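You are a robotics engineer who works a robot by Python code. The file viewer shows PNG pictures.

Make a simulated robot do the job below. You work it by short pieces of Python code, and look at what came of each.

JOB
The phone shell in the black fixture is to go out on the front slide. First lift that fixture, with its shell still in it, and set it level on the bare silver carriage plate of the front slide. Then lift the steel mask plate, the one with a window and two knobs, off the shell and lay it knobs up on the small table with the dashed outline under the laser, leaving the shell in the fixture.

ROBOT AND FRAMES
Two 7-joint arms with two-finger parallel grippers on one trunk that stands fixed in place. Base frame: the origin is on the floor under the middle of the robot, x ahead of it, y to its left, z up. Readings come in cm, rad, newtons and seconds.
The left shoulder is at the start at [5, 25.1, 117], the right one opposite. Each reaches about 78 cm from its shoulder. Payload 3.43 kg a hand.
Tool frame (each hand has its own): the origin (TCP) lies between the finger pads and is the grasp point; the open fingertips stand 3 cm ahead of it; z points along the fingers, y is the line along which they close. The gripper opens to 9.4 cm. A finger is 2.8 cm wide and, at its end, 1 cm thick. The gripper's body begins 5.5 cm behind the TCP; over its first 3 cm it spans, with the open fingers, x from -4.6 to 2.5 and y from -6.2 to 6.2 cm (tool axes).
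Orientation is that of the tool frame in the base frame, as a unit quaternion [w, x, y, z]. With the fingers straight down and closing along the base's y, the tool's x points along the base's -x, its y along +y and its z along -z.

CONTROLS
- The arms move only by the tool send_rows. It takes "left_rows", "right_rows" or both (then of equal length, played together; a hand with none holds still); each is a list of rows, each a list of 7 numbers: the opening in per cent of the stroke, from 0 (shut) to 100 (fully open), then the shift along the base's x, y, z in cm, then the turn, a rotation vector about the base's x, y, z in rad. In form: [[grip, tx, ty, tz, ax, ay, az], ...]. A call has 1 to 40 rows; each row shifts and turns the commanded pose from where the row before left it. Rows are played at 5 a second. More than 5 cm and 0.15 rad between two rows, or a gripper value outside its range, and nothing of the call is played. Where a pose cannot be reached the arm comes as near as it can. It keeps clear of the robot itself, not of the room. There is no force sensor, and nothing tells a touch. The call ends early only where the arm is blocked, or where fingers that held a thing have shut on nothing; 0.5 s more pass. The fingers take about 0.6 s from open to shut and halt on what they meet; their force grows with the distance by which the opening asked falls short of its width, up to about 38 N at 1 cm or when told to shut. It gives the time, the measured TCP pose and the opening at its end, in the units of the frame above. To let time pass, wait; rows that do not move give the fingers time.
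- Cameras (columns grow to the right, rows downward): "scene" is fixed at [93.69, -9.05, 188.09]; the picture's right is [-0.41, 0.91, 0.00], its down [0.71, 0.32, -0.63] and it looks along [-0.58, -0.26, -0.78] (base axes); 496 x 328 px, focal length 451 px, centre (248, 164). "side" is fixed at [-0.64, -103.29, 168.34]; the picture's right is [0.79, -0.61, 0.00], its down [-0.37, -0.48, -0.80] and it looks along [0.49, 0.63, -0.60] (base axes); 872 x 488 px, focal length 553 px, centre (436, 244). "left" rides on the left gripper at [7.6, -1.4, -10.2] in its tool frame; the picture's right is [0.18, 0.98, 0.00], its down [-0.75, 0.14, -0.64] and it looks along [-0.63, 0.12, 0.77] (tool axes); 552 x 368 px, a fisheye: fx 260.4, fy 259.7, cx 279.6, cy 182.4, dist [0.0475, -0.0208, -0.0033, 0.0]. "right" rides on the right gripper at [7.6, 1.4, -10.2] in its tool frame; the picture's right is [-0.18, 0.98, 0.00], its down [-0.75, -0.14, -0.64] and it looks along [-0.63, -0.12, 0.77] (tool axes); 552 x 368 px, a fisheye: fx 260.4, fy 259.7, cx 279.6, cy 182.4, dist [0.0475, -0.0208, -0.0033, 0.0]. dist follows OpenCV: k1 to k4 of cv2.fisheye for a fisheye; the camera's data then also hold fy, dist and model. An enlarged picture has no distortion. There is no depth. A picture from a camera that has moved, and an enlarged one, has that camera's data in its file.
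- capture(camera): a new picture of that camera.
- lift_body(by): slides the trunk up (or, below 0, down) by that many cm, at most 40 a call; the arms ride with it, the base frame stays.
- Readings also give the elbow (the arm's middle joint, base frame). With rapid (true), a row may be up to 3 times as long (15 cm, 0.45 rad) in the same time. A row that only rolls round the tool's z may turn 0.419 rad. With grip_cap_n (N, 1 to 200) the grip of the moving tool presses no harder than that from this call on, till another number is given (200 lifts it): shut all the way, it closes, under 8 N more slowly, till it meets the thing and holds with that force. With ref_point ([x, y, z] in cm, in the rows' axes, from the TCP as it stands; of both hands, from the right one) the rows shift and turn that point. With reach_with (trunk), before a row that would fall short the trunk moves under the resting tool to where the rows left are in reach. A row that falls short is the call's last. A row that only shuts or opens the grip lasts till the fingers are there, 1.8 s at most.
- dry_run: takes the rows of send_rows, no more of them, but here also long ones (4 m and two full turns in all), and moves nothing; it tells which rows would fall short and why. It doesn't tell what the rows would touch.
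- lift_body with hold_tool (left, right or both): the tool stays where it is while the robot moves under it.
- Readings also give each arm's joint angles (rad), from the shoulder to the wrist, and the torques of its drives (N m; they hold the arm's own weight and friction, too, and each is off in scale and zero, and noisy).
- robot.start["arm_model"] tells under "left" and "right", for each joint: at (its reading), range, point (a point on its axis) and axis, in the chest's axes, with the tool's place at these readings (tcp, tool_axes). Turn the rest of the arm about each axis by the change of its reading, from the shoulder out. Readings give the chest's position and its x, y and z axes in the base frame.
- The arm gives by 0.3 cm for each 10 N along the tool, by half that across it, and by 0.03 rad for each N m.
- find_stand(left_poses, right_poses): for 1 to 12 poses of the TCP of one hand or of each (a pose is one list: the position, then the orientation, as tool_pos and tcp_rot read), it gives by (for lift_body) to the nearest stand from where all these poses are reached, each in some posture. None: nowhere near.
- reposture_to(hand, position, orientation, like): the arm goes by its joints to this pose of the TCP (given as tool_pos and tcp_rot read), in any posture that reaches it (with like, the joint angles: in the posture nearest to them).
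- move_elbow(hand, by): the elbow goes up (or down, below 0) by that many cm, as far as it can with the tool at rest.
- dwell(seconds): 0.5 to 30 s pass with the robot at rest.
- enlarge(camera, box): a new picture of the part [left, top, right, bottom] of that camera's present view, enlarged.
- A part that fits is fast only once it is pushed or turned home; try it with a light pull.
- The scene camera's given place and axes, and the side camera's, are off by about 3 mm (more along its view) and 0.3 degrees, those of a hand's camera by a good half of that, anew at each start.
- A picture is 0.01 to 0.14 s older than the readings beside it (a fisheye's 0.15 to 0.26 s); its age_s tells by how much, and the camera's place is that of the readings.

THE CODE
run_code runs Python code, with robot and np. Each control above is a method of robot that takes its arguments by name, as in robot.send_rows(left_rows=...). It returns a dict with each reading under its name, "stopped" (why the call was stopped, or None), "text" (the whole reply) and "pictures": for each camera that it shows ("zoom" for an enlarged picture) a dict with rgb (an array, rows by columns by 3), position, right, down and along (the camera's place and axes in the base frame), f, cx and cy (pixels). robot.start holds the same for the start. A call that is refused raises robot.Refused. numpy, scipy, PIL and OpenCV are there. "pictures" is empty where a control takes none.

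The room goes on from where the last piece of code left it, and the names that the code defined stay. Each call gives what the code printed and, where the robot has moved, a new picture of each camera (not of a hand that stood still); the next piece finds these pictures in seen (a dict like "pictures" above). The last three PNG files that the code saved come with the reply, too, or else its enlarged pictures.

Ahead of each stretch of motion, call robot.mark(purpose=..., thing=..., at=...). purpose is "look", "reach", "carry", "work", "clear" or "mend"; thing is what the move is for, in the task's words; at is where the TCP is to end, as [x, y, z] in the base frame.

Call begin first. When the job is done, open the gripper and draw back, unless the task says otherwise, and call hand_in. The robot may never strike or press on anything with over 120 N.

Request:
begin()

```text
The code runs in /workdir/runs/start0.
time_s: 0.0
left_tool_pos: [27.87, -1.79, 134.68]
left_tcp_rot: [0.0, 0.0, 1.0, 0.0]
left_width: 9.39
left_joint angles: [2.438, 0.009, -1.347, 1.185, -0.768, 2.011, -1.672]
left_joint torques: [7.55, 4.54, 3.3, -3.48, 0.07, 0.03, 0.03]
left_elbow: [24.03, 23.46, 139.84]
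right_tool_pos: [23.79, -24.46, 134.59]
right_tcp_rot: [0.001, 0.0, 1.0, 0.0]
right_width: 9.41
right_joint angles: [-0.021, 2.416, 0.946, 1.728, -0.459, 1.984, -2.265]
right_joint torques: [3.62, 3.84, 2.31, -3.84, 0.04, 0.0, 0.01]
right_elbow: [6.47, -43.58, 140.4]
trunk travel left (down, up): [-38.6, 4.6]
chest position: [0.04, 0.05, 116.98]
chest axes: [[1.0, 0.0, 0.0], [0.0, 1.0, 0.0], [0.0, 0.0, 1.0]]
at 0 s; pictures: scene, right, left, side
```

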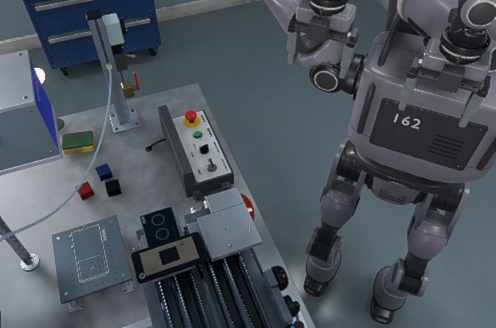

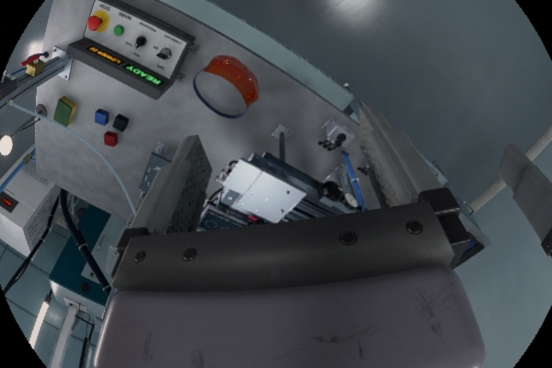

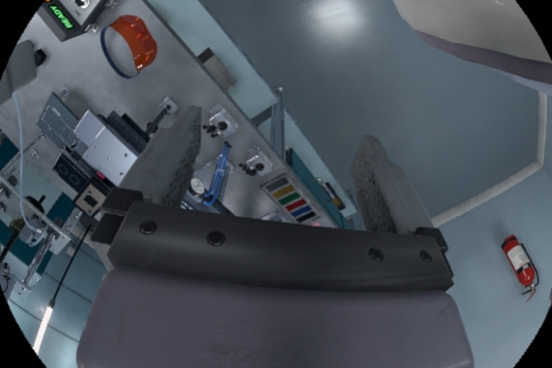

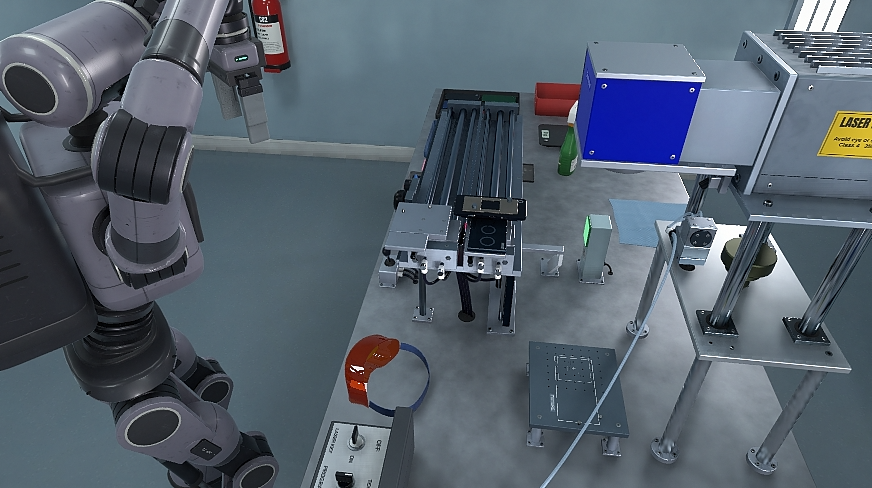

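```python
from PIL import Image
print(robot.start.keys())
print(robot.start['arm_model'])
def save(p,name,scale=1):
    im=Image.fromarray(p['rgb'])
    if scale!=1: im=im.resize((int(im.width*scale),int(im.height*scale)),Image.LANCZOS)
    im.save(name)
Z={}
def zoom(cam,box,name):
    r=robot.enlarge(camera=cam,box=box)
    p=r['pictures']['zoom']; Z[name]=p
    save(p,name+'.png')
    print(name,p['rgb'].shape,{k:v for k,v in p.items() if k!='rgb'})
    return p
zoom('scene',[120,180,280,300],'s1')
zoom('side',[370,170,550,300],'d1')
zoom('side',[500,320,660,470],'d2')
```

```text
dict_keys(['stopped', 'text', 'time_s', 'left_tool_pos', 'left_tcp_rot', 'left_width', 'left_joint angles', 'left_joint torques', 'left_elbow', 'right_tool_pos', 'right_tcp_rot', 'right_width', 'right_joint angles', 'right_joint torques', 'right_elbow', 'trunk travel left (down, up)', 'chest position', 'chest axes', 'pictures', 'arm_model'])
{'left': {'at': [2.43857, 0.00908, -1.34792, 1.18508, -0.76829, 2.00992, -1.67272], 'range': [[-1.15192, 2.96706], [-0.40143, 2.56563], [-2.56563, 2.56563], [0.03491, 2.51327], [-2.86234, 2.86234], [-2.00713, 2.00713], [-3.00197, 3.00197]], 'point': [[5.0, 18.67, 0.0], [5.0, 25.11, 0.0], [10.77, 25.2, 6.81], [23.91, 23.43, 23.0], [26.08, 15.89, 28.23], [27.89, -1.74, 36.57], [27.89, -1.74, 31.07]], 'axis': [[0.0, -1.0, 0.0], [-0.7629, 0.0, 0.6465], [-0.6464, -0.0091, -0.7629], [0.7454, -0.221, -0.6289], [-0.0923, 0.9001, -0.4257], [0.9948, 0.1019, -0.0001], [0.0001, 0.0007, 1.0]], 'slides': [False, False, False, False, False, False, False], 'tcp': [27.89, -1.75, 17.57], 'tool_axes': [[-1.0, -0.0002, 0.0001], [-0.0002, 1.0, -0.0007], [-0.0001, -0.0007, -1.0]]}, 'right': {'at': [-0.02164, 2.41641, 0.94632, 1.72753, -0.4585, 1.98426, -2.26544], 'range': [[-1.15192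, 2.96706], [-0.40143, 2.56563], [-2.56563, 2.56563], [0.03491, 2.51327], [-2.86234, 2.86234], [-2.00713, 2.00713], [-3.00197, 3.00197]], 'point': [[5.0, -18.67, 0.0], [5.0, -25.11, 0.0], [5.14, -31.04, 6.68], [6.67, -43.64, 23.32], [12.29, -38.28, 28.67], [23.78, -24.51, 36.54], [23.78, -24.51, 31.04]], 'axis': [[0.0, -1.0, 0.0], [-0.9998, 0.0, 0.0216], [0.0162, -0.6633, 0.7482], [-0.8027, 0.4375, 0.4052], [0.5863, 0.7032, 0.4022], [-0.7681, 0.6404, -0.0001], [0.0003, 0.0002, -1.0]], 'slides': [False, False, False, False, False, False, False], 'tcp': [23.78, -24.5, 17.54], 'tool_axes': [[-1.0, 0.0003, -0.0003], [0.0003, 1.0, 0.0002], [0.0003, 0.0002, -1.0]]}}
s1 (328, 496, 3) {'position': array([ 93.69,  -9.05, 188.09]), 'right': array([-0.4065,  0.9137,  0.    ]), 'down': array([ 0.7085,  0.3152, -0.6315]), 'along': array([-0.577 , -0.2567, -0.7754]), 'f': 1231.6, 'cx': 379.2, 'cy': -43.7, 'age_s': 0.043}
d1 (488, 872, 3) {'position': array([  -0.64, -103.29,  168.34]), 'right': array([ 0.7916, -0.611 ,  0.    ]), 'down': array([-0.3675, -0.4761, -0.7989]), 'along': array([ 0.4881,  0.6324, -0.6015]), 'f': 2075.3, 'cx': 345.9, 'cy': 277.8, 'age_s': 0.042}
d2 (488, 872, 3) {'position': array([  -0.64, -103.29,  168.34]), 'right': array([ 0.7916, -0.611 ,  0.    ]), 'down': array([-0.3675, -0.4761, -0.7989]), 'along': array([ 0.4881,  0.6324, -0.6015]), 'f': 1798.6, 'cx': -32.5, 'cy': -247.3, 'age_s': 0.042}
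at 0 s; pictures: s1.png, d1.png, d2.png
```

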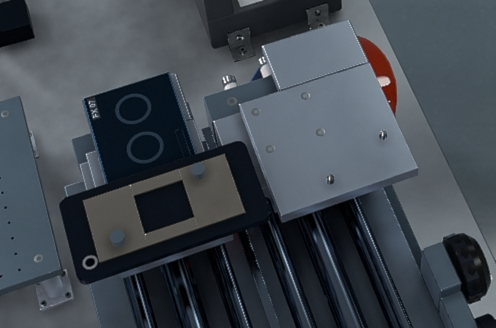

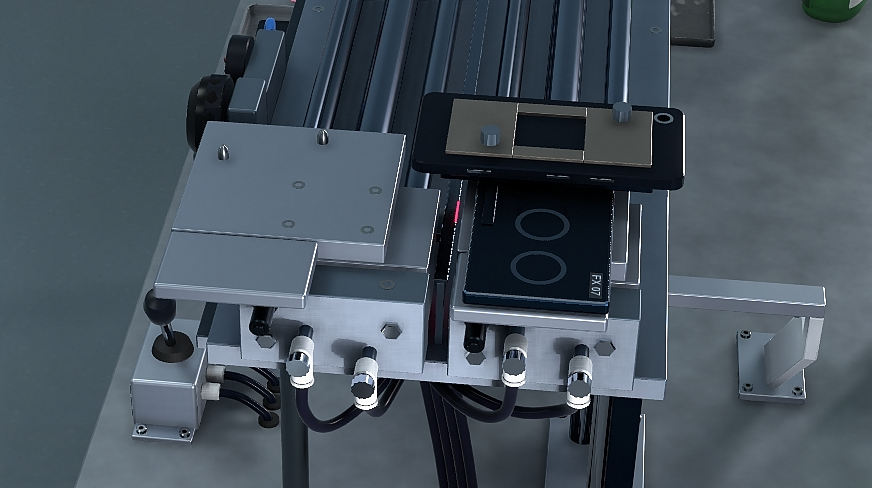

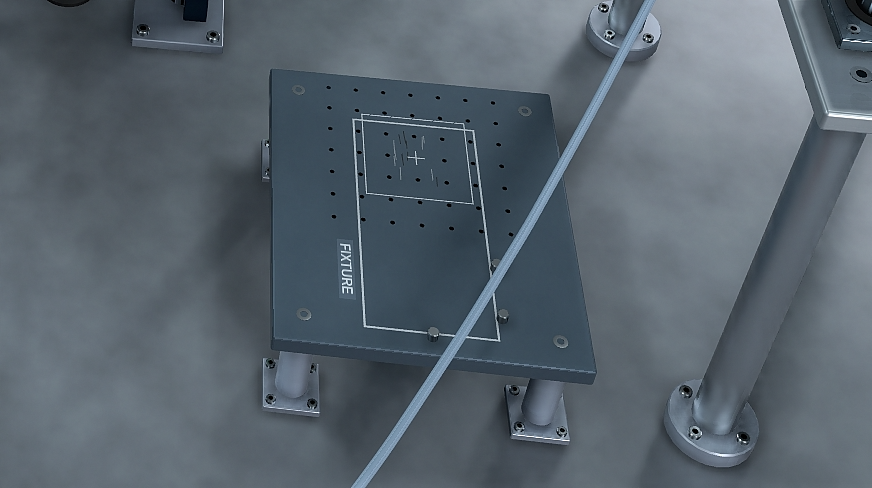

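```python
def zoom(cam,box,name,scale=1):
    r=robot.enlarge(camera=cam,box=box)
    p=r['pictures']['zoom']; Z[name]=p
    save(p,name+'.png',scale)
    print(name,p['rgb'].shape,{k:v for k,v in p.items() if k in('f','cx','cy')})
    return p
zoom('scene',[128,200,218,290],'s2',2)
zoom('scene',[180,180,270,265],'s3',2)
zoom('side',[440,185,540,265],'d3',1.5)
```

```text
s2 (328, 496, 3) {'f': 1642.1, 'cx': 521.3, 'cy': -131.2}
s3 (328, 496, 3) {'f': 1738.7, 'cx': 336.8, 'cy': -61.7}
d3 (488, 872, 3) {'f': 3372.3, 'cx': 106.6, 'cy': 359.9}
at 0 s; pictures: s2.png, s3.png, d3.png
```

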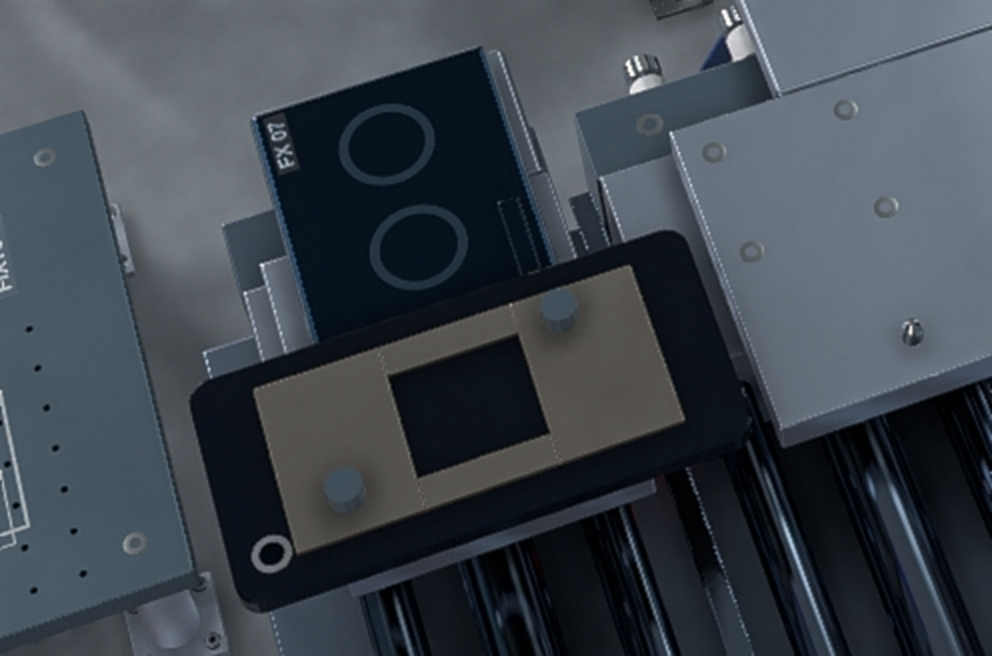

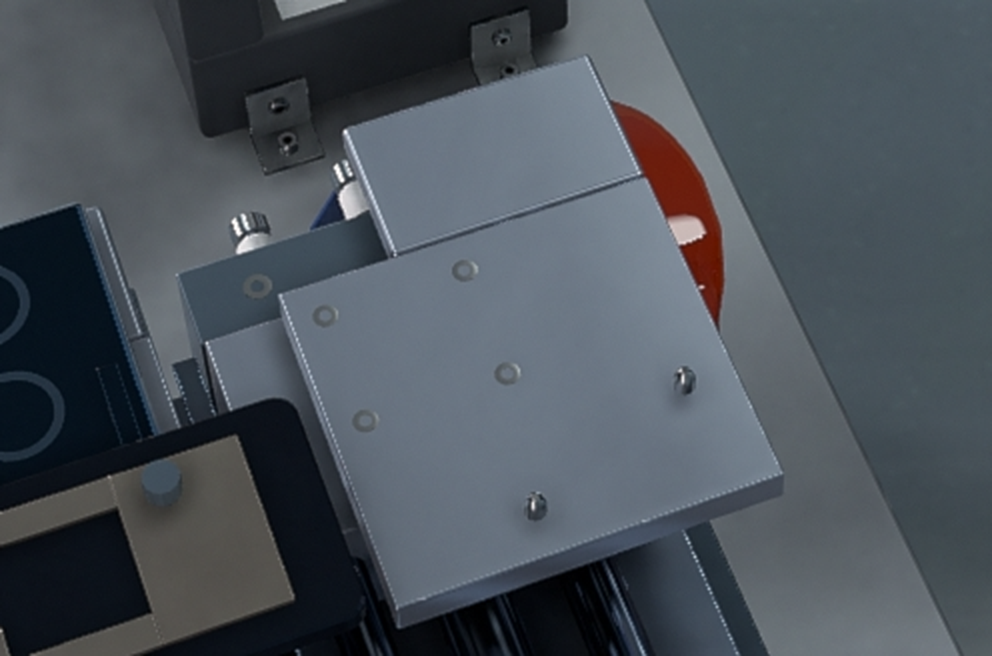

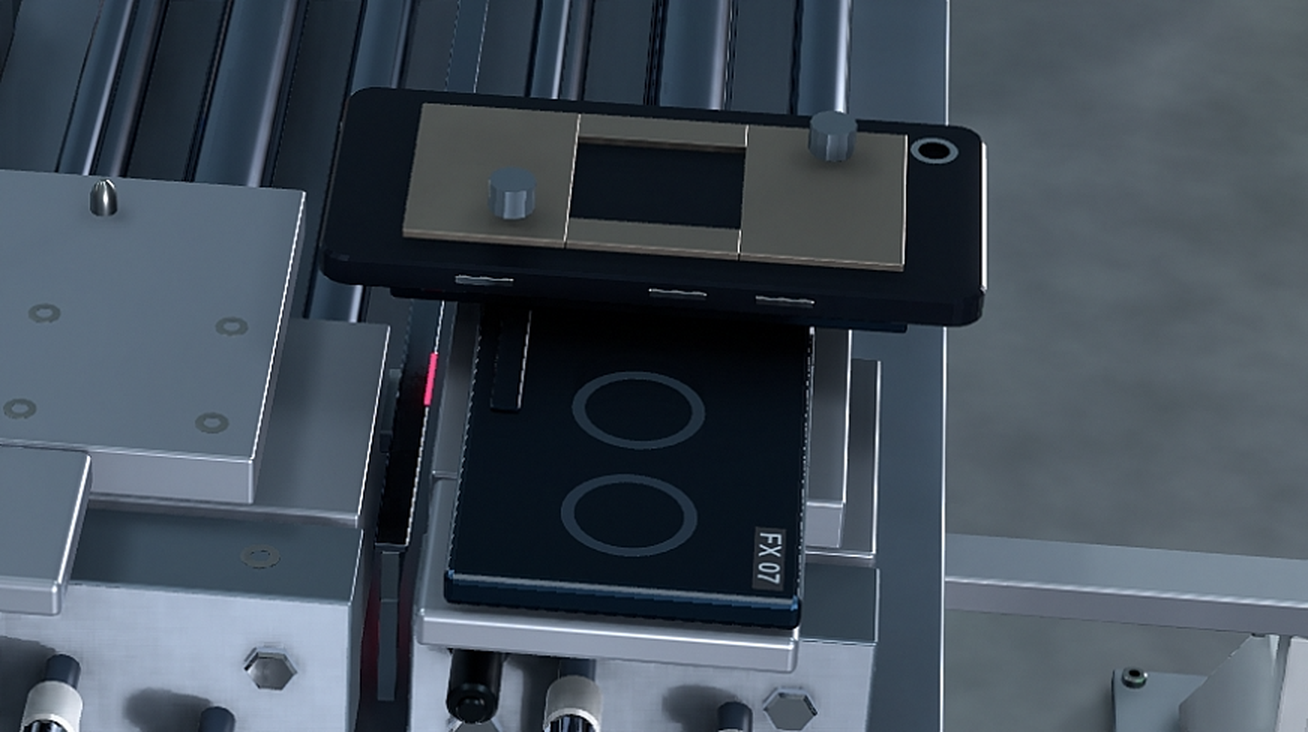

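```python
def ray(p,u,v):
    d=np.array(p['along'])+np.array(p['right'])*(u-p['cx'])/p['f']+np.array(p['down'])*(v-p['cy'])/p['f']
    return np.array(p['position'],float),d/np.linalg.norm(d)
def R_(name,u,v,s=1):
    return ray(Z[name],(u+0.5)/s-0.5,(v+0.5)/s-0.5)
def tri(*rays):
    A=np.zeros((3,3));b=np.zeros(3)
    for o,d in rays:
        M=np.eye(3)-np.outer(d,d);A+=M;b+=M@o
    x=np.linalg.solve(A,b)
    e=[np.linalg.norm(np.cross(x-o,d)) for o,d in rays]
    return x.round(2),np.round(e,2)
def onz(r,z):
    o,d=r; return (o+d*(z-o[2])/d[2]).round(2)
def proj(p,X):
    d=np.array(X,float)-p['position']
    z=d@p['along']
    return np.array([p['cx']+p['f']*(d@p['right'])/z,p['cy']+p['f']*(d@p['down'])/z])
pairs={
'mask NL(near-robot,-y)':(('s2',631,265,2),('d3',403,231,1.5)),
'mask far,-y':(('s2',254,389,2),('d3',903,265,1.5)),
'mask far,+y':(('s2',298,553,2),('d3',907,135,1.5)),
'mask near,+y':(('s2',685,420,2),('d3',422,103,1.5)),
'knobA top':(('s2',559,305,2),('d3',512,180,1.5)),
'knobB top':(('s2',343,485,2),('d3',833,123,1.5)),
'cam ring':(('s2',271,553,2),('d3',934,151,1.5)),
'ring1':(('s2',386,144,2),('d3',629,515,1.5)),
'ring2':(('s2',419,247,2),('d3',638,410,1.5)),
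'fx corner far':(('s2',253,119,2),('d3',799,600,1.5)),
'fx corner near':(('s2',482,47,2),('d3',447,572,1.5)),
'car far -y':(('s3',280,294,2),('d3',253,459,1.5)),
'car far +y':(('s3',397,609,2),('d3',305,192,1.5)),
'screw a':(('s3',324,316,2),('d3',211,423,1.5)),
'screw b':(('s3',365,420,2),('d3',231,326,1.5)),
'screw c':(('s3',465,270,2),('d3',19,408,1.5)),
'screw d':(('s3',508,373,2),('d3',44,313,1.5)),
'pin1 tip':(('s3',536,495,2),('d3',105,181,1.5)),
}
P={}
for k,(a,b) in pairs.items():
    x,e=tri(R_(*a),R_(*b));P[k]=x;print(k,x,e)
zoom('side',[375,190,465,265],'d4',1.5)
zoom('scene',[45,205,145,315],'s4',2)
```

```text
mask NL(near-robot,-y) [ 56.98 -37.28 110.45] [0.26 0.26]
mask far,-y [ 64.3  -44.51 110.48] [0.27 0.27]
mask far,+y [ 67.81 -40.99 110.5 ] [0.23 0.23]
mask near,+y [ 60.47 -33.77 110.49] [0.28 0.28]
knobA top [ 59.2  -38.13 111.27] [0.27 0.27]
knobB top [ 65.99 -40.59 111.29] [0.27 0.27]
cam ring [ 68.02 -41.66 110.35] [0.27 0.27]
ring1 [ 55.61 -46.   108.9 ] [0.31 0.31]
ring2 [ 58.12 -43.44 108.9 ] [0.29 0.29]
fx corner far [ 56.42 -49.94 108.83] [0.27 0.27]
fx corner near [ 51.61 -45.2  108.86] [0.31 0.31]
car far -y [ 51.56 -39.18 108.11] [0.28 0.28]
car far +y [ 58.64 -32.07 108.06] [0.26 0.26]
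screw a [ 51.67 -37.73 108.12] [0.32 0.32]
screw b [ 54.11 -35.26 108.16] [0.3 0.3]
screw c [ 48.84 -34.93 108.14] [0.3 0.3]
screw d [ 51.29 -32.47 108.14] [0.28 0.28]
pin1 tip [ 54.68 -30.05 108.87] [0.24 0.24]
d4 (488, 872, 3) {'f': 3597.1, 'cx': 540.1, 'cy': 351.4}
s4 (328, 496, 3) {'f': 1343.6, 'cx': 704.2, 'cy': -122.3}
at 0 s; pictures: d4.png, s4.png
```

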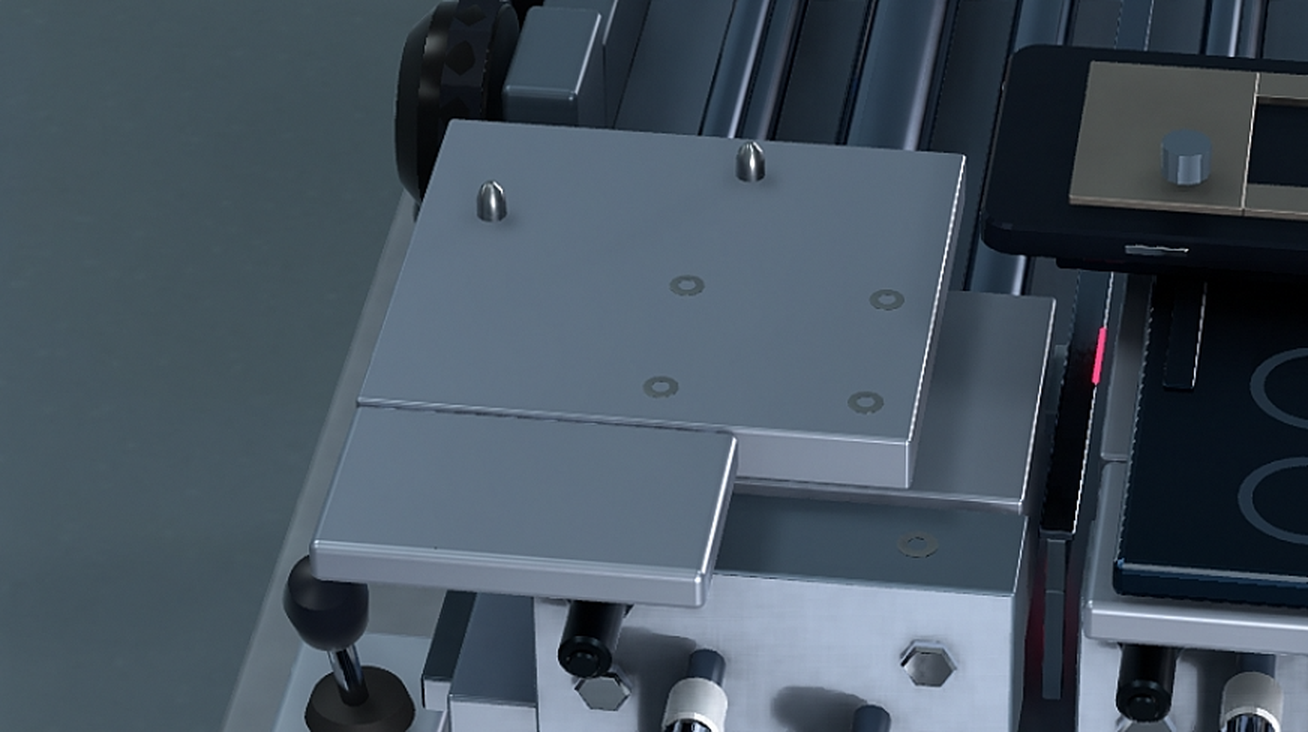

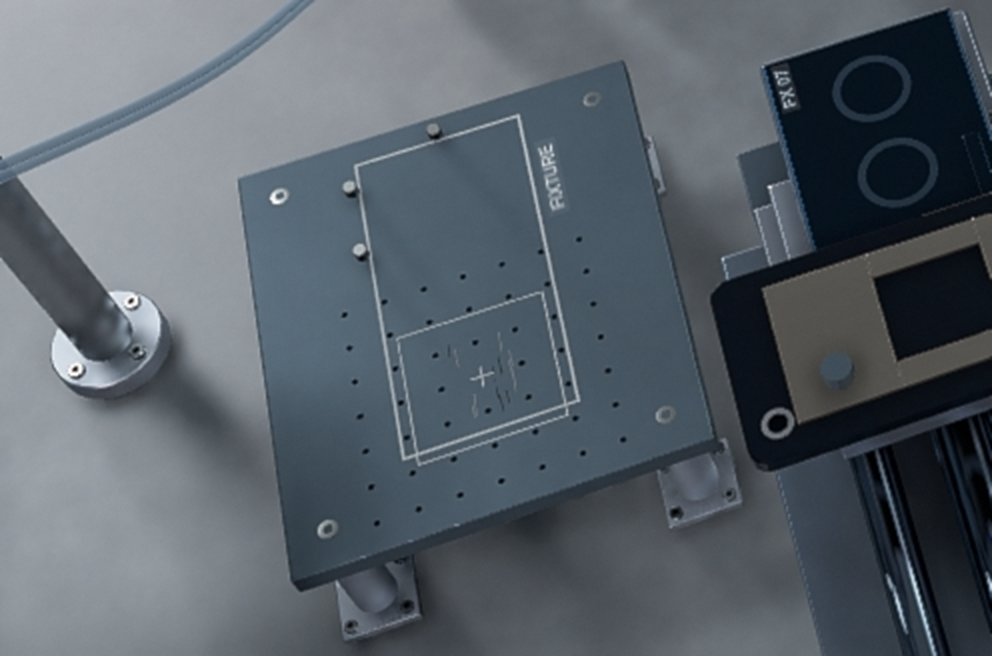

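```python
Z['scene']=robot.start['pictures']['scene'];Z['side']=robot.start['pictures']['side']
Z['R0']=robot.start['pictures']['right'];Z['L0']=robot.start['pictures']['left']
print({k:v for k,v in Z['R0'].items() if k!='rgb'})
A_=np.array([1,1,0])/2**.5;B_=np.array([1,-1,0])/2**.5
def ab(x): return np.array([x@A_,x@B_,x[2]]).round(2)
def xy(a,b,z): return a*A_+b*B_+np.array([0,0,z])
pairs2={
'pin1 tip':(('s3',536,495,2),('d4',751,143,1.5)),
'pin2 tip':(('s3',686,369,2),('d4',491,182,1.5)),
'car near +y':(('s3',783,474,2),('d4',451,120,1.5)),
'car near -y':(('s3',642,175,2),('d4',358,403,1.5)),
'ext near -y':(('s3',588,57,2),('d4',311,543,1.5)),
'ext far -y':(('s3',344,131,2),('d4',703,576,1.5)),
'ext far +y':(('s3',393,255,2),('d4',736,435,1.5)),
'tab c1':(('s4',624,61,2),('d2',272,340,1)),
'tab c2':(('s4',238,179,2),('d2',596,373,1)),
'tab c3':(('s4',291,581,2),('d2',550,95,1)),
'tab c4':(('s4',716,439,2),('d2',271,69,1)),
'tab cross':(('s4',483,376,2),('d2',416,158,1)),
'tab pin1':(('s4',433,129,2),('d2',433,331,1)),
'tab pin2':(('s4',349,187,2),('d2',503,313,1)),
'tab pin3':(('s4',360,250,2),('d2',496,262,1)),
'out1':(('s4',520,116,2),('d2',365,326,1)),
'out2':(('s4',356,166,2),('d2',499,340,1)),
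'out3':(('s4',403,459,2),('d2',474,130,1)),
'out4':(('s4',579,401,2),('d2',353,119,1)),
}
for k,(a,b) in pairs2.items():
    x,e=tri(R_(*a),R_(*b));P[k]=x;print(k,x,e)
print()
for k in P: print(k,ab(P[k]))
zoom('scene',[0,0,200,280],'s5',2)
zoom('side',[540,10,872,330],'d5',1.5)
```

```text
{'position': array([ 16.15, -23.01, 144.85]), 'right': array([ 1.851e-01,  9.827e-01, -2.000e-04]), 'down': array([ 0.7537, -0.1417,  0.6418]), 'along': array([ 0.6307, -0.119 , -0.7669]), 'f': 260.4, 'cx': 279.6, 'cy': 182.4, 'fy': 259.7, 'dist': array([ 0.0475, -0.0208, -0.0033,  0.    ]), 'model': 'fisheye', 'age_s': 0.217}
pin1 tip [ 54.68 -30.04 108.89] [0.25 0.25]
pin2 tip [ 49.69 -28.04 108.9 ] [0.25 0.25]
car near +y [ 51.07 -24.63 108.08] [0.29 0.29]
car near -y [ 43.98 -31.83 108.09] [0.32 0.32]
ext near -y [ 40.86 -34.92 108.03] [0.33 0.33]
ext far -y [ 46.01 -40.1  108.02] [0.3 0.3]
ext far +y [ 49.14 -36.97 108.03] [0.3 0.3]
tab c1 [ 47.77 -67.74  85.68] [0.37 0.37]
tab c2 [ 59.75 -79.53  85.74] [0.36 0.36]
tab c3 [ 73.45 -65.79  85.84] [0.27 0.27]
tab c4 [ 61.57 -53.89  85.77] [0.29 0.29]
tab cross [ 63.17 -64.15  85.9 ] [0.29 0.29]
tab pin1 [ 54.49 -72.89  86.46] [0.37 0.37]
tab pin2 [ 58.34 -74.42  86.44] [0.37 0.37]
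tab pin3 [ 60.65 -72.05  86.47] [0.35 0.35]
out1 [ 52.18 -70.21  85.88] [0.31 0.31]
out2 [ 57.2  -75.17  85.9 ] [0.34 0.34]
out3 [ 67.51 -64.86  85.96] [0.29 0.29]
out4 [ 62.48 -59.86  85.92] [0.31 0.31]

mask NL(near-robot,-y) [ 13.93  66.65 110.45]
mask far,-y [ 13.99  76.94 110.48]
mask far,+y [ 18.96  76.93 110.5 ]
mask near,+y [ 18.88  66.64 110.49]
knobA top [ 14.9   68.82 111.27]
knobB top [ 17.96  75.36 111.29]
cam ring [ 18.64  77.56 110.35]
ring1 [  6.8   71.85 108.9 ]
ring2 [ 10.38  71.81 108.9 ]
fx corner far [  4.58  75.21 108.83]
fx corner near [  4.53  68.46 108.86]
car far -y [  8.75  64.16 108.11]
car far +y [ 18.79  64.14 108.06]
screw a [  9.86  63.22 108.12]
screw b [ 13.33  63.19 108.16]
screw c [  9.84  59.23 108.14]
screw d [ 13.31  59.23 108.14]
pin1 tip [ 17.42  59.91 108.89]
pin2 tip [ 15.31  54.96 108.9 ]
car near +y [ 18.7   53.53 108.08]
car near -y [  8.59  53.61 108.09]
ext near -y [  4.2   53.58 108.03]
ext far -y [  4.18  60.89 108.02]
ext far +y [  8.61  60.89 108.03]
tab c1 [-14.12  81.68  85.68]
tab c2 [-13.99  98.49  85.74]
tab c3 [ 5.42 98.46 85.84]
tab c4 [ 5.43 81.64 85.77]
tab cross [-0.69 90.03 85.9 ]
tab pin1 [-13.01  90.07  86.46]
tab pin2 [-11.37  93.88  86.44]
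tab pin3 [-8.06 93.83 86.47]
out1 [-12.75  86.54  85.88]
out2 [-12.71  93.6   85.9 ]
out3 [ 1.87 93.6  85.96]
out4 [ 1.85 86.51 85.92]
s5 (328, 496, 3) {'f': 527.8, 'cx': 290.5, 'cy': 192.1}
d5 (488, 872, 3) {'f': 843.1, 'cx': 207.1, 'cy': 356.9}
at 0 s; pictures: s5.png, d5.png
```

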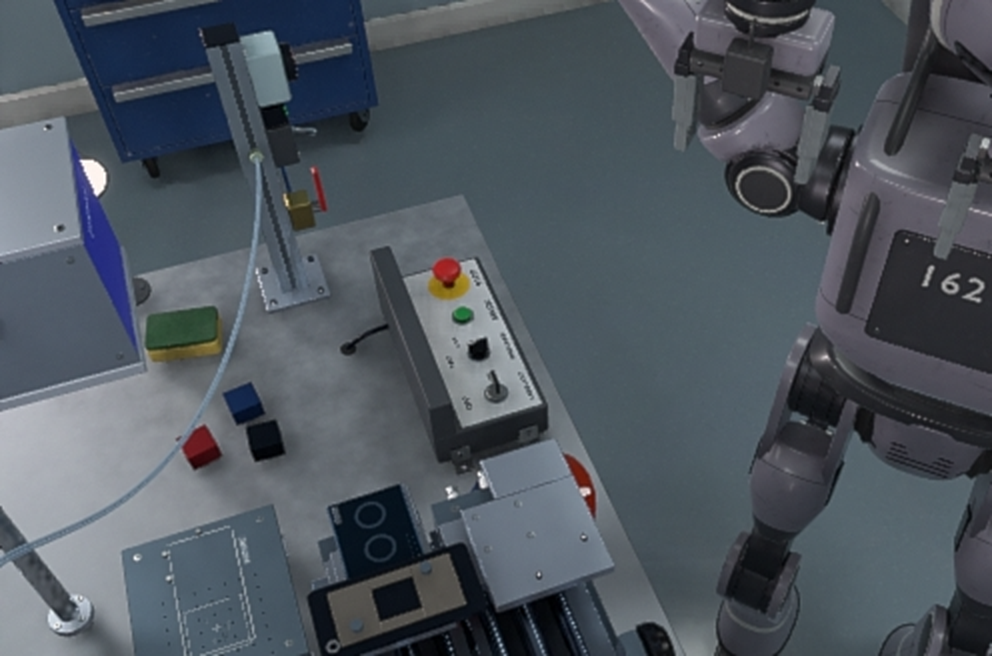

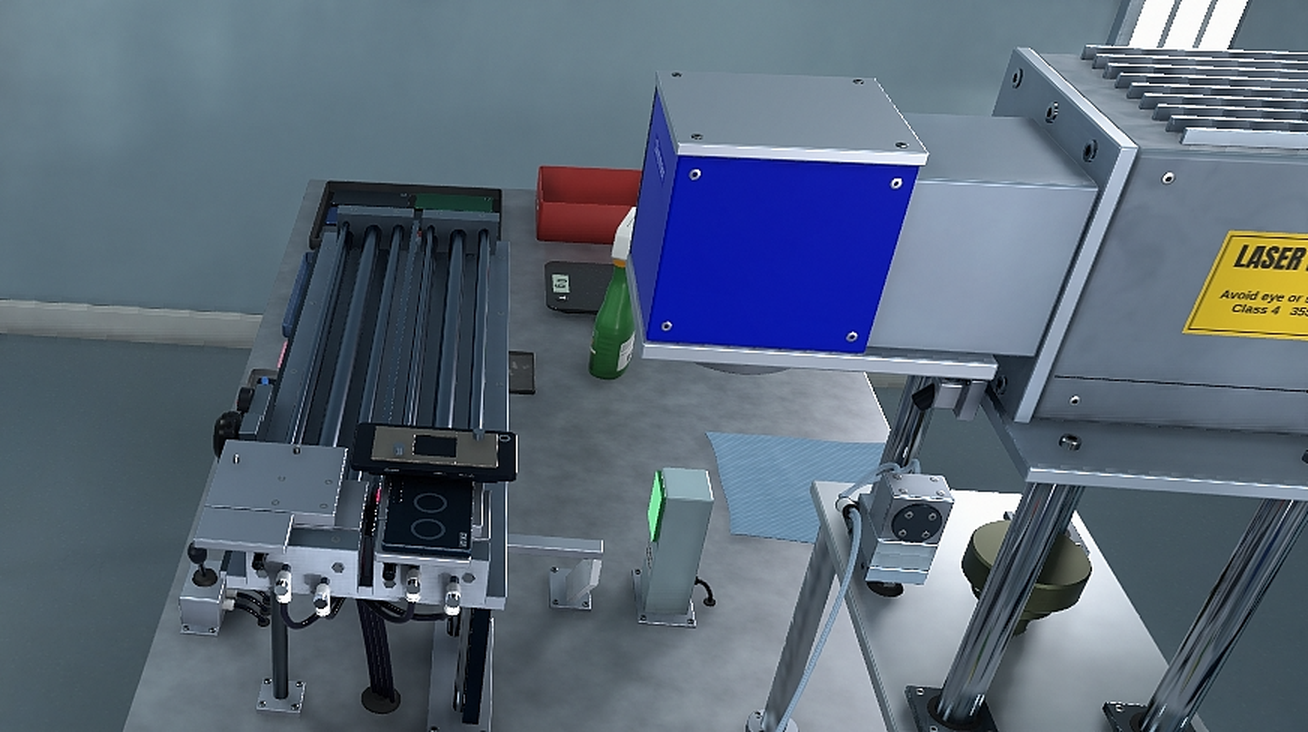

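```python
for k,(n,u,v,s) in {'rear ext near -a':('d3',417,612,1.5),'rear ext far -a':('d3',797,641,1.5),'rear main near -a':('d3',432,476,1.5),'rear main far -a':('d3',843,503,1.5),
   'fx near top':('d3',447,572,1.5),'fx near bot':('d3',444,600,1.5),'fx far bot':('d3',798,629,1.5),
   'front ext near':('d4',311,543,1.5),'front ext far':('d4',703,576,1.5),'front main near':('d4',358,403,1.5),'front main far':('d4',908,441,1.5),'pin1 base':('d4',750,173,1.5),'pin2 base':('d4',492,213,1.5)}.items():
    print(k,ab(onz(R_(n,u,v,s),108.1)))
zoom('side',[200,30,300,150],'d6',1.5)
zoom('right',[190,140,310,240],'r1',2)
zoom('left',[40,100,150,220],'l1',2)
```

```text
rear ext near -a [  4.19  67.61 108.1 ]
rear ext far -a [  4.22  74.96 108.1 ]
rear main near -a [  8.69  67.52 108.1 ]
rear main far -a [  8.82  75.75 108.1 ]
fx near top [  5.55  68.09 108.1 ]
fx near bot [  4.65  68.1  108.1 ]
fx far bot [  4.6   74.97 108.1 ]
front ext near [  4.21  53.27 108.1 ]
front ext far [  4.14  60.61 108.1 ]
front main near [  8.68  53.27 108.1 ]
front main far [  8.8   63.85 108.1 ]
pin1 base [ 17.59  59.62 108.1 ]
pin2 base [ 15.47  54.67 108.1 ]
d6 (488, 872, 3) {'f': 2248.2, 'cx': 1192.4, 'cy': 870.3}
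r1 (552, 552, 3) {'f': 1148.7, 'cx': 415.2, 'cy': 240.0}
l1 (552, 552, 3) {'f': 701.7, 'cx': 929.4, 'cy': 365.8}
at 0 s; pictures: d6.png, r1.png, l1.png
```

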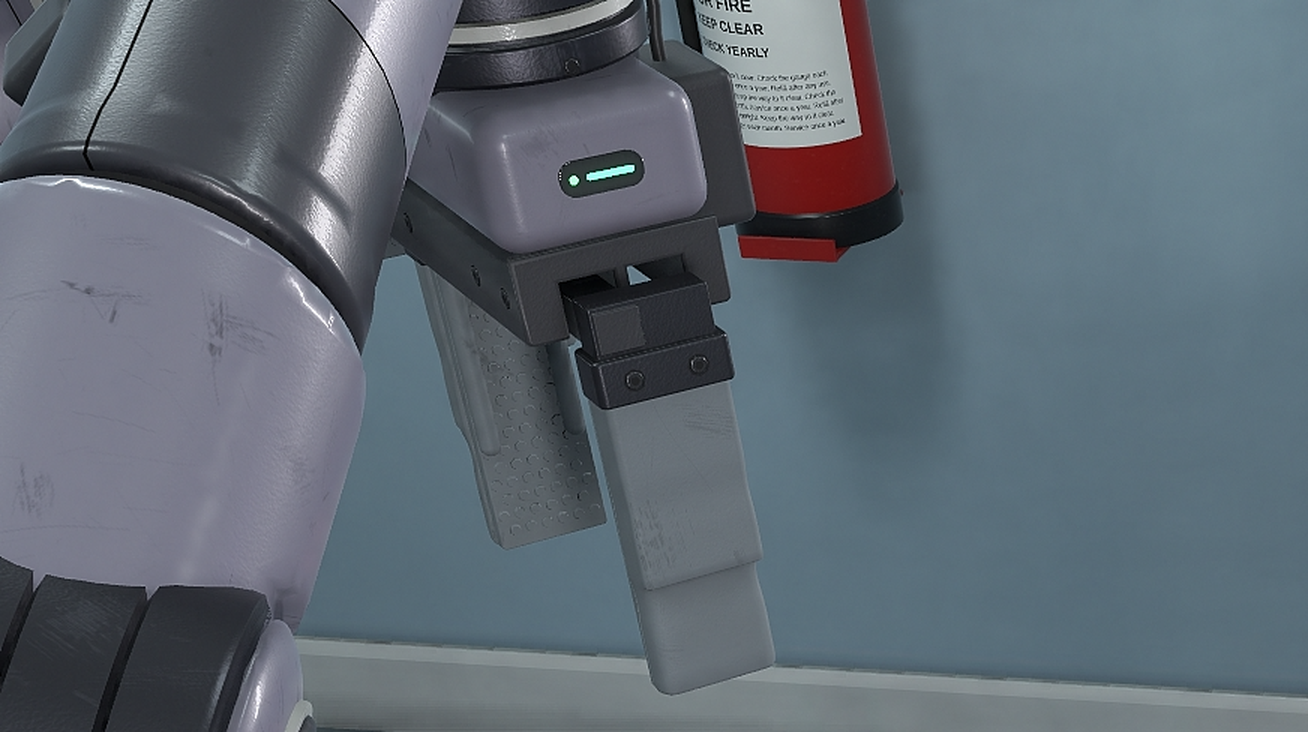

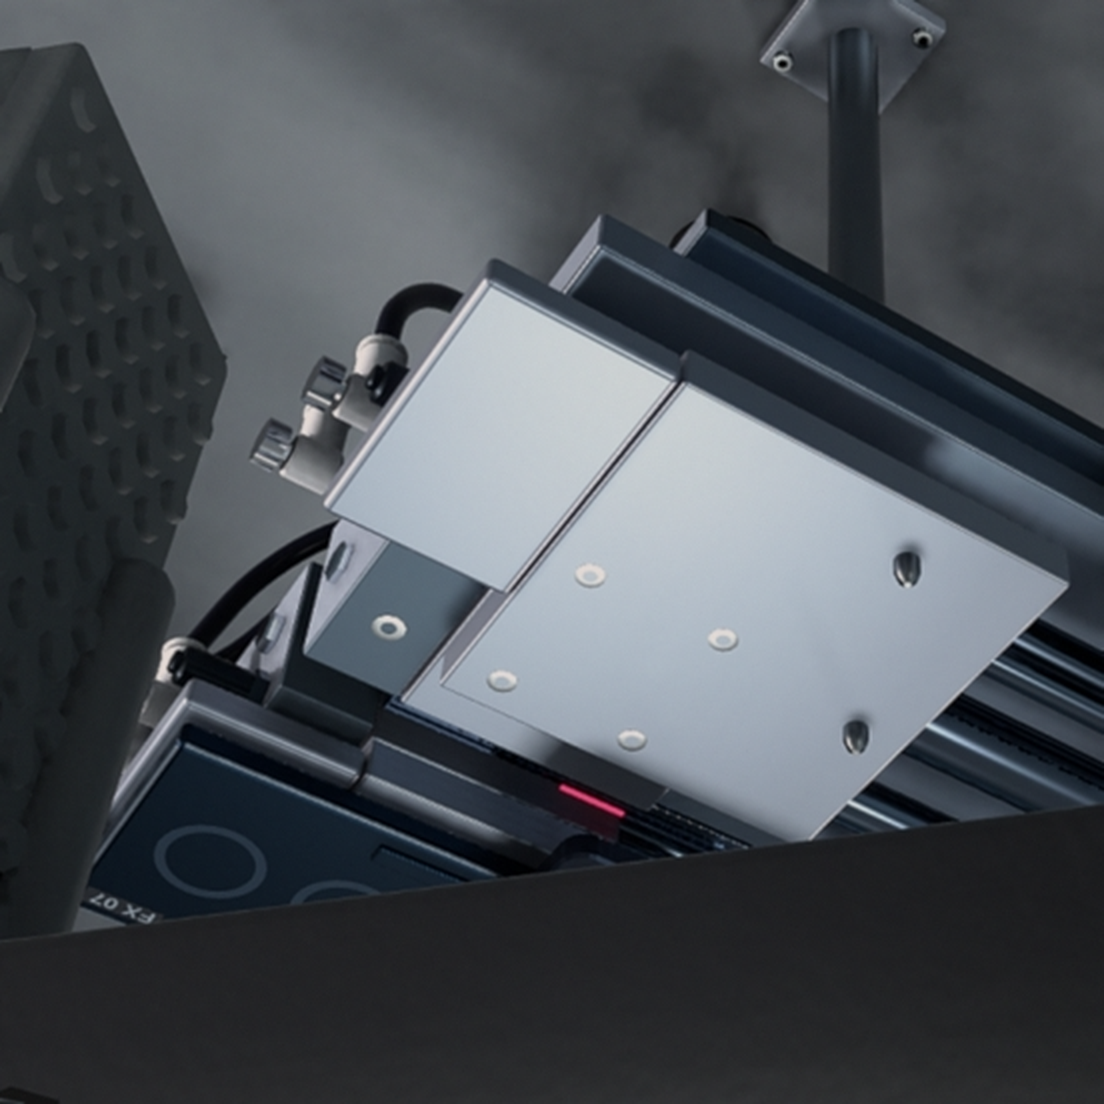

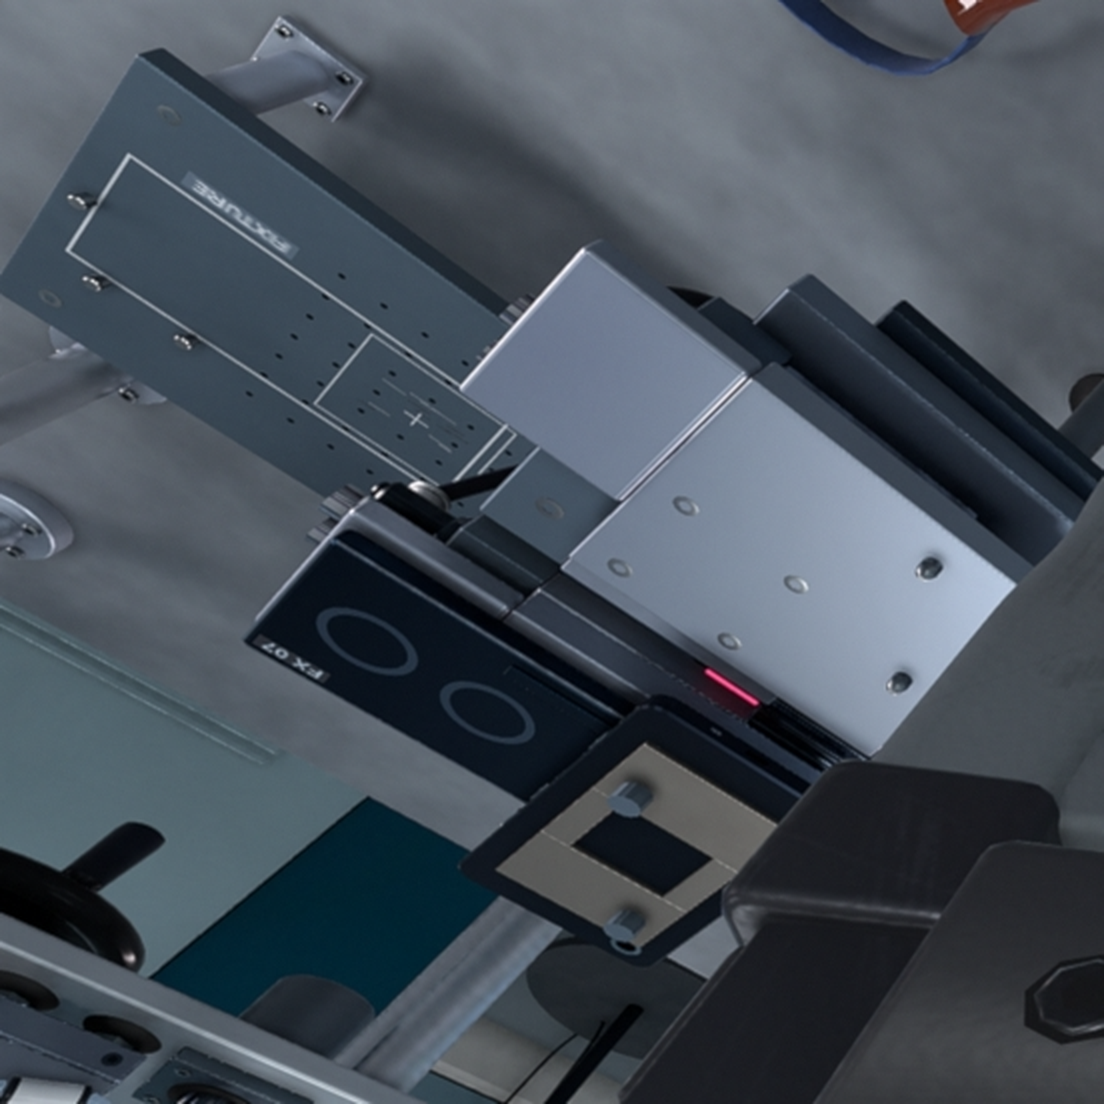

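```python
from scipy.spatial.transform import Rotation as Rot, Slerp
from scipy.optimize import least_squares
OBS={}
for d in (pairs,pairs2):
    for k,v in d.items():
        OBS.setdefault(k,[])
        for o in v:
            if o not in OBS[k]: OBS[k].append(o)
def add(k,*o): OBS.setdefault(k,[]).append(o)
for k,u,v in [('screw a',501,680),('screw b',632,739),('screw c',590,575),('screw d',722,639),('car near +y',1068,583),('car near -y',681,383),('car far -y',440,684),('ext near -y',487,279),('ext far -y',326,505),('ring1',210,861),('fx corner near',184,738)]: add(k,'r1',u,v,2)
for k,u,v in [('screw a',620,567),('screw b',729,640),('screw c',686,505),('screw d',796,584),('ring1',367,641),('ring2',487,712),('tab cross',417,419),('out1',129,156),('out2',67,250),('mask NL(near-robot,-y)',647,745),('mask far,-y',497,871),('tab c1',140,53)]: add(k,'l1',u,v,2)
CAM={'s':0,'d':1,'r':2,'l':3}
def camid(n): return {'scene':0,'side':1}.get(n,CAM.get(n[0]))
def corr(p,c):
    M=np.array([p['right'],p['down'],p['along']]).T
    U,_,Vt=np.linalg.svd(M);M=U@Vt
    q=dict(p);q['position']=p['position']+M@c[:3]
    M2=M@Rot.from_rotvec(c[3:]).as_matrix()
    q['right'],q['down'],q['along']=M2.T
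    return q
def BA(OBS,verbose=True):
    keys=[k for k in OBS if len(OBS[k])>1]
    X0=np.array([tri(*[R_(*o) for o in OBS[k]])[0] for k in keys])
    sig=np.array([[.2,.2,.35,.004,.004,.004]]*2+[[.12,.12,.18,.0022,.0022,.0022]]*2)
    def f(x):
        C=x[:24].reshape(4,6);X=x[24:].reshape(-1,3);r=[(C/sig).ravel()]
        cc={n:corr(Z[n],C[camid(n)]) for n in {o[0] for k in keys for o in OBS[k]}}
        for k,Xi in zip(keys,X):
            for n,u,v,s in OBS[k]:
                r.append((proj(cc[n],Xi)-np.array([(u+.5)/s-.5,(v+.5)/s-.5]))/1.0)
        return np.concatenate(r)
    s=least_squares(f,np.r_[np.zeros(24),X0.ravel()],loss='soft_l1',x_scale='jac')
    C=s.x[:24].reshape(4,6);X=dict(zip(keys,s.x[24:].reshape(-1,3)))
    if verbose:
        print(C.round(4),np.sqrt(np.mean(s.fun[24:]**2)))
        for k in keys: print(k,ab(X[k]))
    return C,X
print(Z['r1']['along'],Z['R0']['along'])
C,X=BA(OBS)
def ori(head_deg,tilt_deg):
    h=np.array([np.cos(np.radians(head_deg)),np.sin(np.radians(head_deg)),0]);t=np.radians(tilt_deg);up=np.array([0,0,1.])
    z=np.sin(t)*h-np.cos(t)*up;x=np.cos(t)*h+np.sin(t)*up
    return Rot.from_matrix(np.array([x,np.cross(z,x),z]).T)
def q_(R): q=R.as_quat();return [q[3],q[0],q[1],q[2]]
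def Rq(q): return Rot.from_quat([q[1],q[2],q[3],q[0]])
for t in (0,5,10,20):
    r=robot.find_stand(right_poses=[list(xy(11,71.8,111.3))+q_(ori(45,t)),list(xy(11,71.8,115))+q_(ori(45,t))])
    print(t,r['text'])
for t in (30,40,45,50,60):
    r=robot.find_stand(right_poses=[list(xy(-2,87,89.5))+q_(ori(-45,t))])
    print(t,r['text'])
```

```text
[ 0.6307 -0.119  -0.7669] [ 0.6307 -0.119  -0.7669]
[[ 2.448e-01  1.604e-01 -6.670e-02 -1.800e-03  5.200e-03  3.100e-03]
 [ 1.880e-02  1.692e-01  7.890e-02 -3.000e-03 -4.000e-04  4.000e-04]
 [ 4.780e-02  3.450e-02 -1.768e-01 -1.400e-03 -0.000e+00 -1.100e-03]
 [-1.357e-01 -1.590e-02 -3.220e-02  2.000e-04 -2.000e-04  1.600e-03]] 0.3658801603326871
mask NL(near-robot,-y) [ 14.12  66.37 109.76]
mask far,-y [ 14.11  76.7  109.81]
mask far,+y [ 19.08  76.72 109.81]
mask near,+y [ 19.08  66.35 109.79]
knobA top [ 15.05  68.54 110.59]
knobB top [ 18.09  75.12 110.61]
cam ring [ 18.76  77.32 109.66]
ring1 [  6.9   71.55 108.23]
ring2 [ 10.49  71.54 108.23]
fx corner far [  4.66  74.95 108.17]
fx corner near [  4.67  68.13 108.16]
car far -y [  8.95  63.84 107.4 ]
car far +y [ 19.    63.85 107.34]
screw a [ 10.04  62.88 107.43]
screw b [ 13.53  62.86 107.44]
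screw c [ 10.05  58.88 107.44]
screw d [ 13.53  58.89 107.43]
pin1 tip [ 17.65  59.61 108.17]
pin2 tip [ 15.57  54.61 108.18]
car near +y [ 18.98  53.16 107.36]
car near -y [  8.86  53.21 107.39]
ext near -y [  4.36  53.19 107.38]
ext far -y [  4.38  60.53 107.31]
ext far +y [  8.81  60.54 107.34]
tab c1 [-14.12  81.37  84.9 ]
tab c2 [-14.06  98.24  85.  ]
tab c3 [ 5.4  98.28 85.06]
tab c4 [ 5.51 81.4  84.94]
tab cross [-0.67 89.81 85.1 ]
tab pin1 [-13.04  89.79  85.69]
tab pin2 [-11.41  93.62  85.69]
tab pin3 [-8.1  93.59 85.71]
out1 [-12.78  86.29  85.13]
out2 [-12.78  93.34  85.16]
out3 [ 1.88 93.39 85.18]
out4 [ 1.89 86.27 85.11]
0 by: None
5 by: None
10 by: None
20 by: None
30 by: None
40 by: -10.0
45 by: -10.0
50 by: -10.0
60 by: -20.0
at 0 s; pictures: scene, side
```

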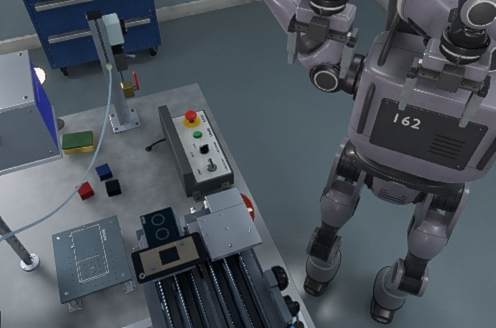

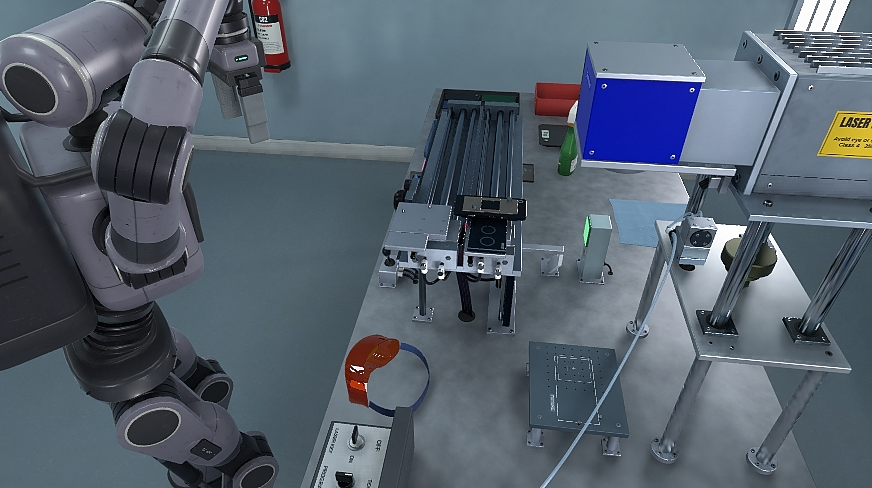

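```python
AM=robot.start['arm_model']
def fk(q,hand='right',chest=np.array([0.04,0.05,117.0]),pts=False):
    m=AM[hand];R=np.eye(3);t=np.zeros(3);Ps=[]
    for i in range(7):
        p=np.array(m['point'][i]);ax=np.array(m['axis'][i]);ax=ax/np.linalg.norm(ax)
        Ps.append(R@p+t+chest)
        Ri=Rot.from_rotvec(ax*(q[i]-m['at'][i])).as_matrix()
        t=R@(p-Ri@p)+t;R=R@Ri
    T=R@np.array(m['tcp'])+t+chest;Rt=R@np.array(m['tool_axes']).T
    return (T,Rt,np.array(Ps)) if pts else (T,Rt)
def ik(pos,R,q0,hand='right',cz=117.0,w=0.02):
    m=AM[hand];lo,hi=np.array(m['range']).T
    def f(q):
        T,Rt=fk(q,hand,np.array([0.04,0.05,cz]))
        return np.r_[T-pos,20*Rot.from_matrix(Rt@R.as_matrix().T).as_rotvec(),w*(q-q0)]
    s=least_squares(f,np.clip(q0,lo+1e-3,hi-1e-3),bounds=(lo,hi))
    return s.x,np.linalg.norm(s.fun[:3]),np.linalg.norm(s.fun[3:6])/20
m=AM['right'];p=np.array(m['point'])
print(np.linalg.norm(p[3]-p[1]),np.linalg.norm(p[5]-p[3]))
q0=np.array(m['at'])
for e in (0.035,0.1,0.2,0.3,0.4,0.5,0.6,0.8):
    q=q0.copy();q[3]=e;_,_,Ps=fk(q,pts=True);print(e,np.linalg.norm(Ps[5]-Ps[1]).round(2))
cur=robot.start
def dry(pos,R,cur):
    d=np.array(pos)-np.array(cur['right_tool_pos']);rv=(R*Rq(cur['right_tcp_rot']).inv()).as_rotvec()
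    return robot.dry_run(right_rows=[[100,*d,*rv]])
for t in (0,10,20,30,40):
    R=ori(45,t);pos=xy(11,71.55,107.6)-R.apply([-1.4 if t>0 else 0,0,3])
    print(t,pos.round(1),np.linalg.norm(pos-R.apply([0,0,19])-np.array([5,-25.1,117])).round(1),np.linalg.norm(pos-R.apply([0,0,19])-np.array([5,-25.1,121.6])).round(1))
    print(dry(pos,R,cur)['text'])
```

```text
29.83240184765551 28.87000865950684
0.035 58.63
0.1 58.69
0.2 58.67
0.3 58.51
0.4 58.19
0.5 57.73
0.6 57.13
0.8 55.5
0 [ 58.4 -42.8 110.6] 57.6 56.8
right hand would fall short: row 1 (row 1: joint 1, 2 at its end (1 is at the shoulder); short by 0.8 cm and 0.035 rad; another posture of the arm reaches the last pose; with reach_with the robot looks for a place from which the rows are in reach)
10 [ 59.  -42.2 110.8] 56.6 55.7
every row is in reach
20 [ 58.6 -42.6 110.9] 55.0 54.2
every row is in reach
30 [ 58.2 -43.  110.9] 53.6 52.9
every row is in reach
40 [ 57.8 -43.4 110.8] 52.4 51.8
every row is in reach
at 0 s; pictures: scene, side
```

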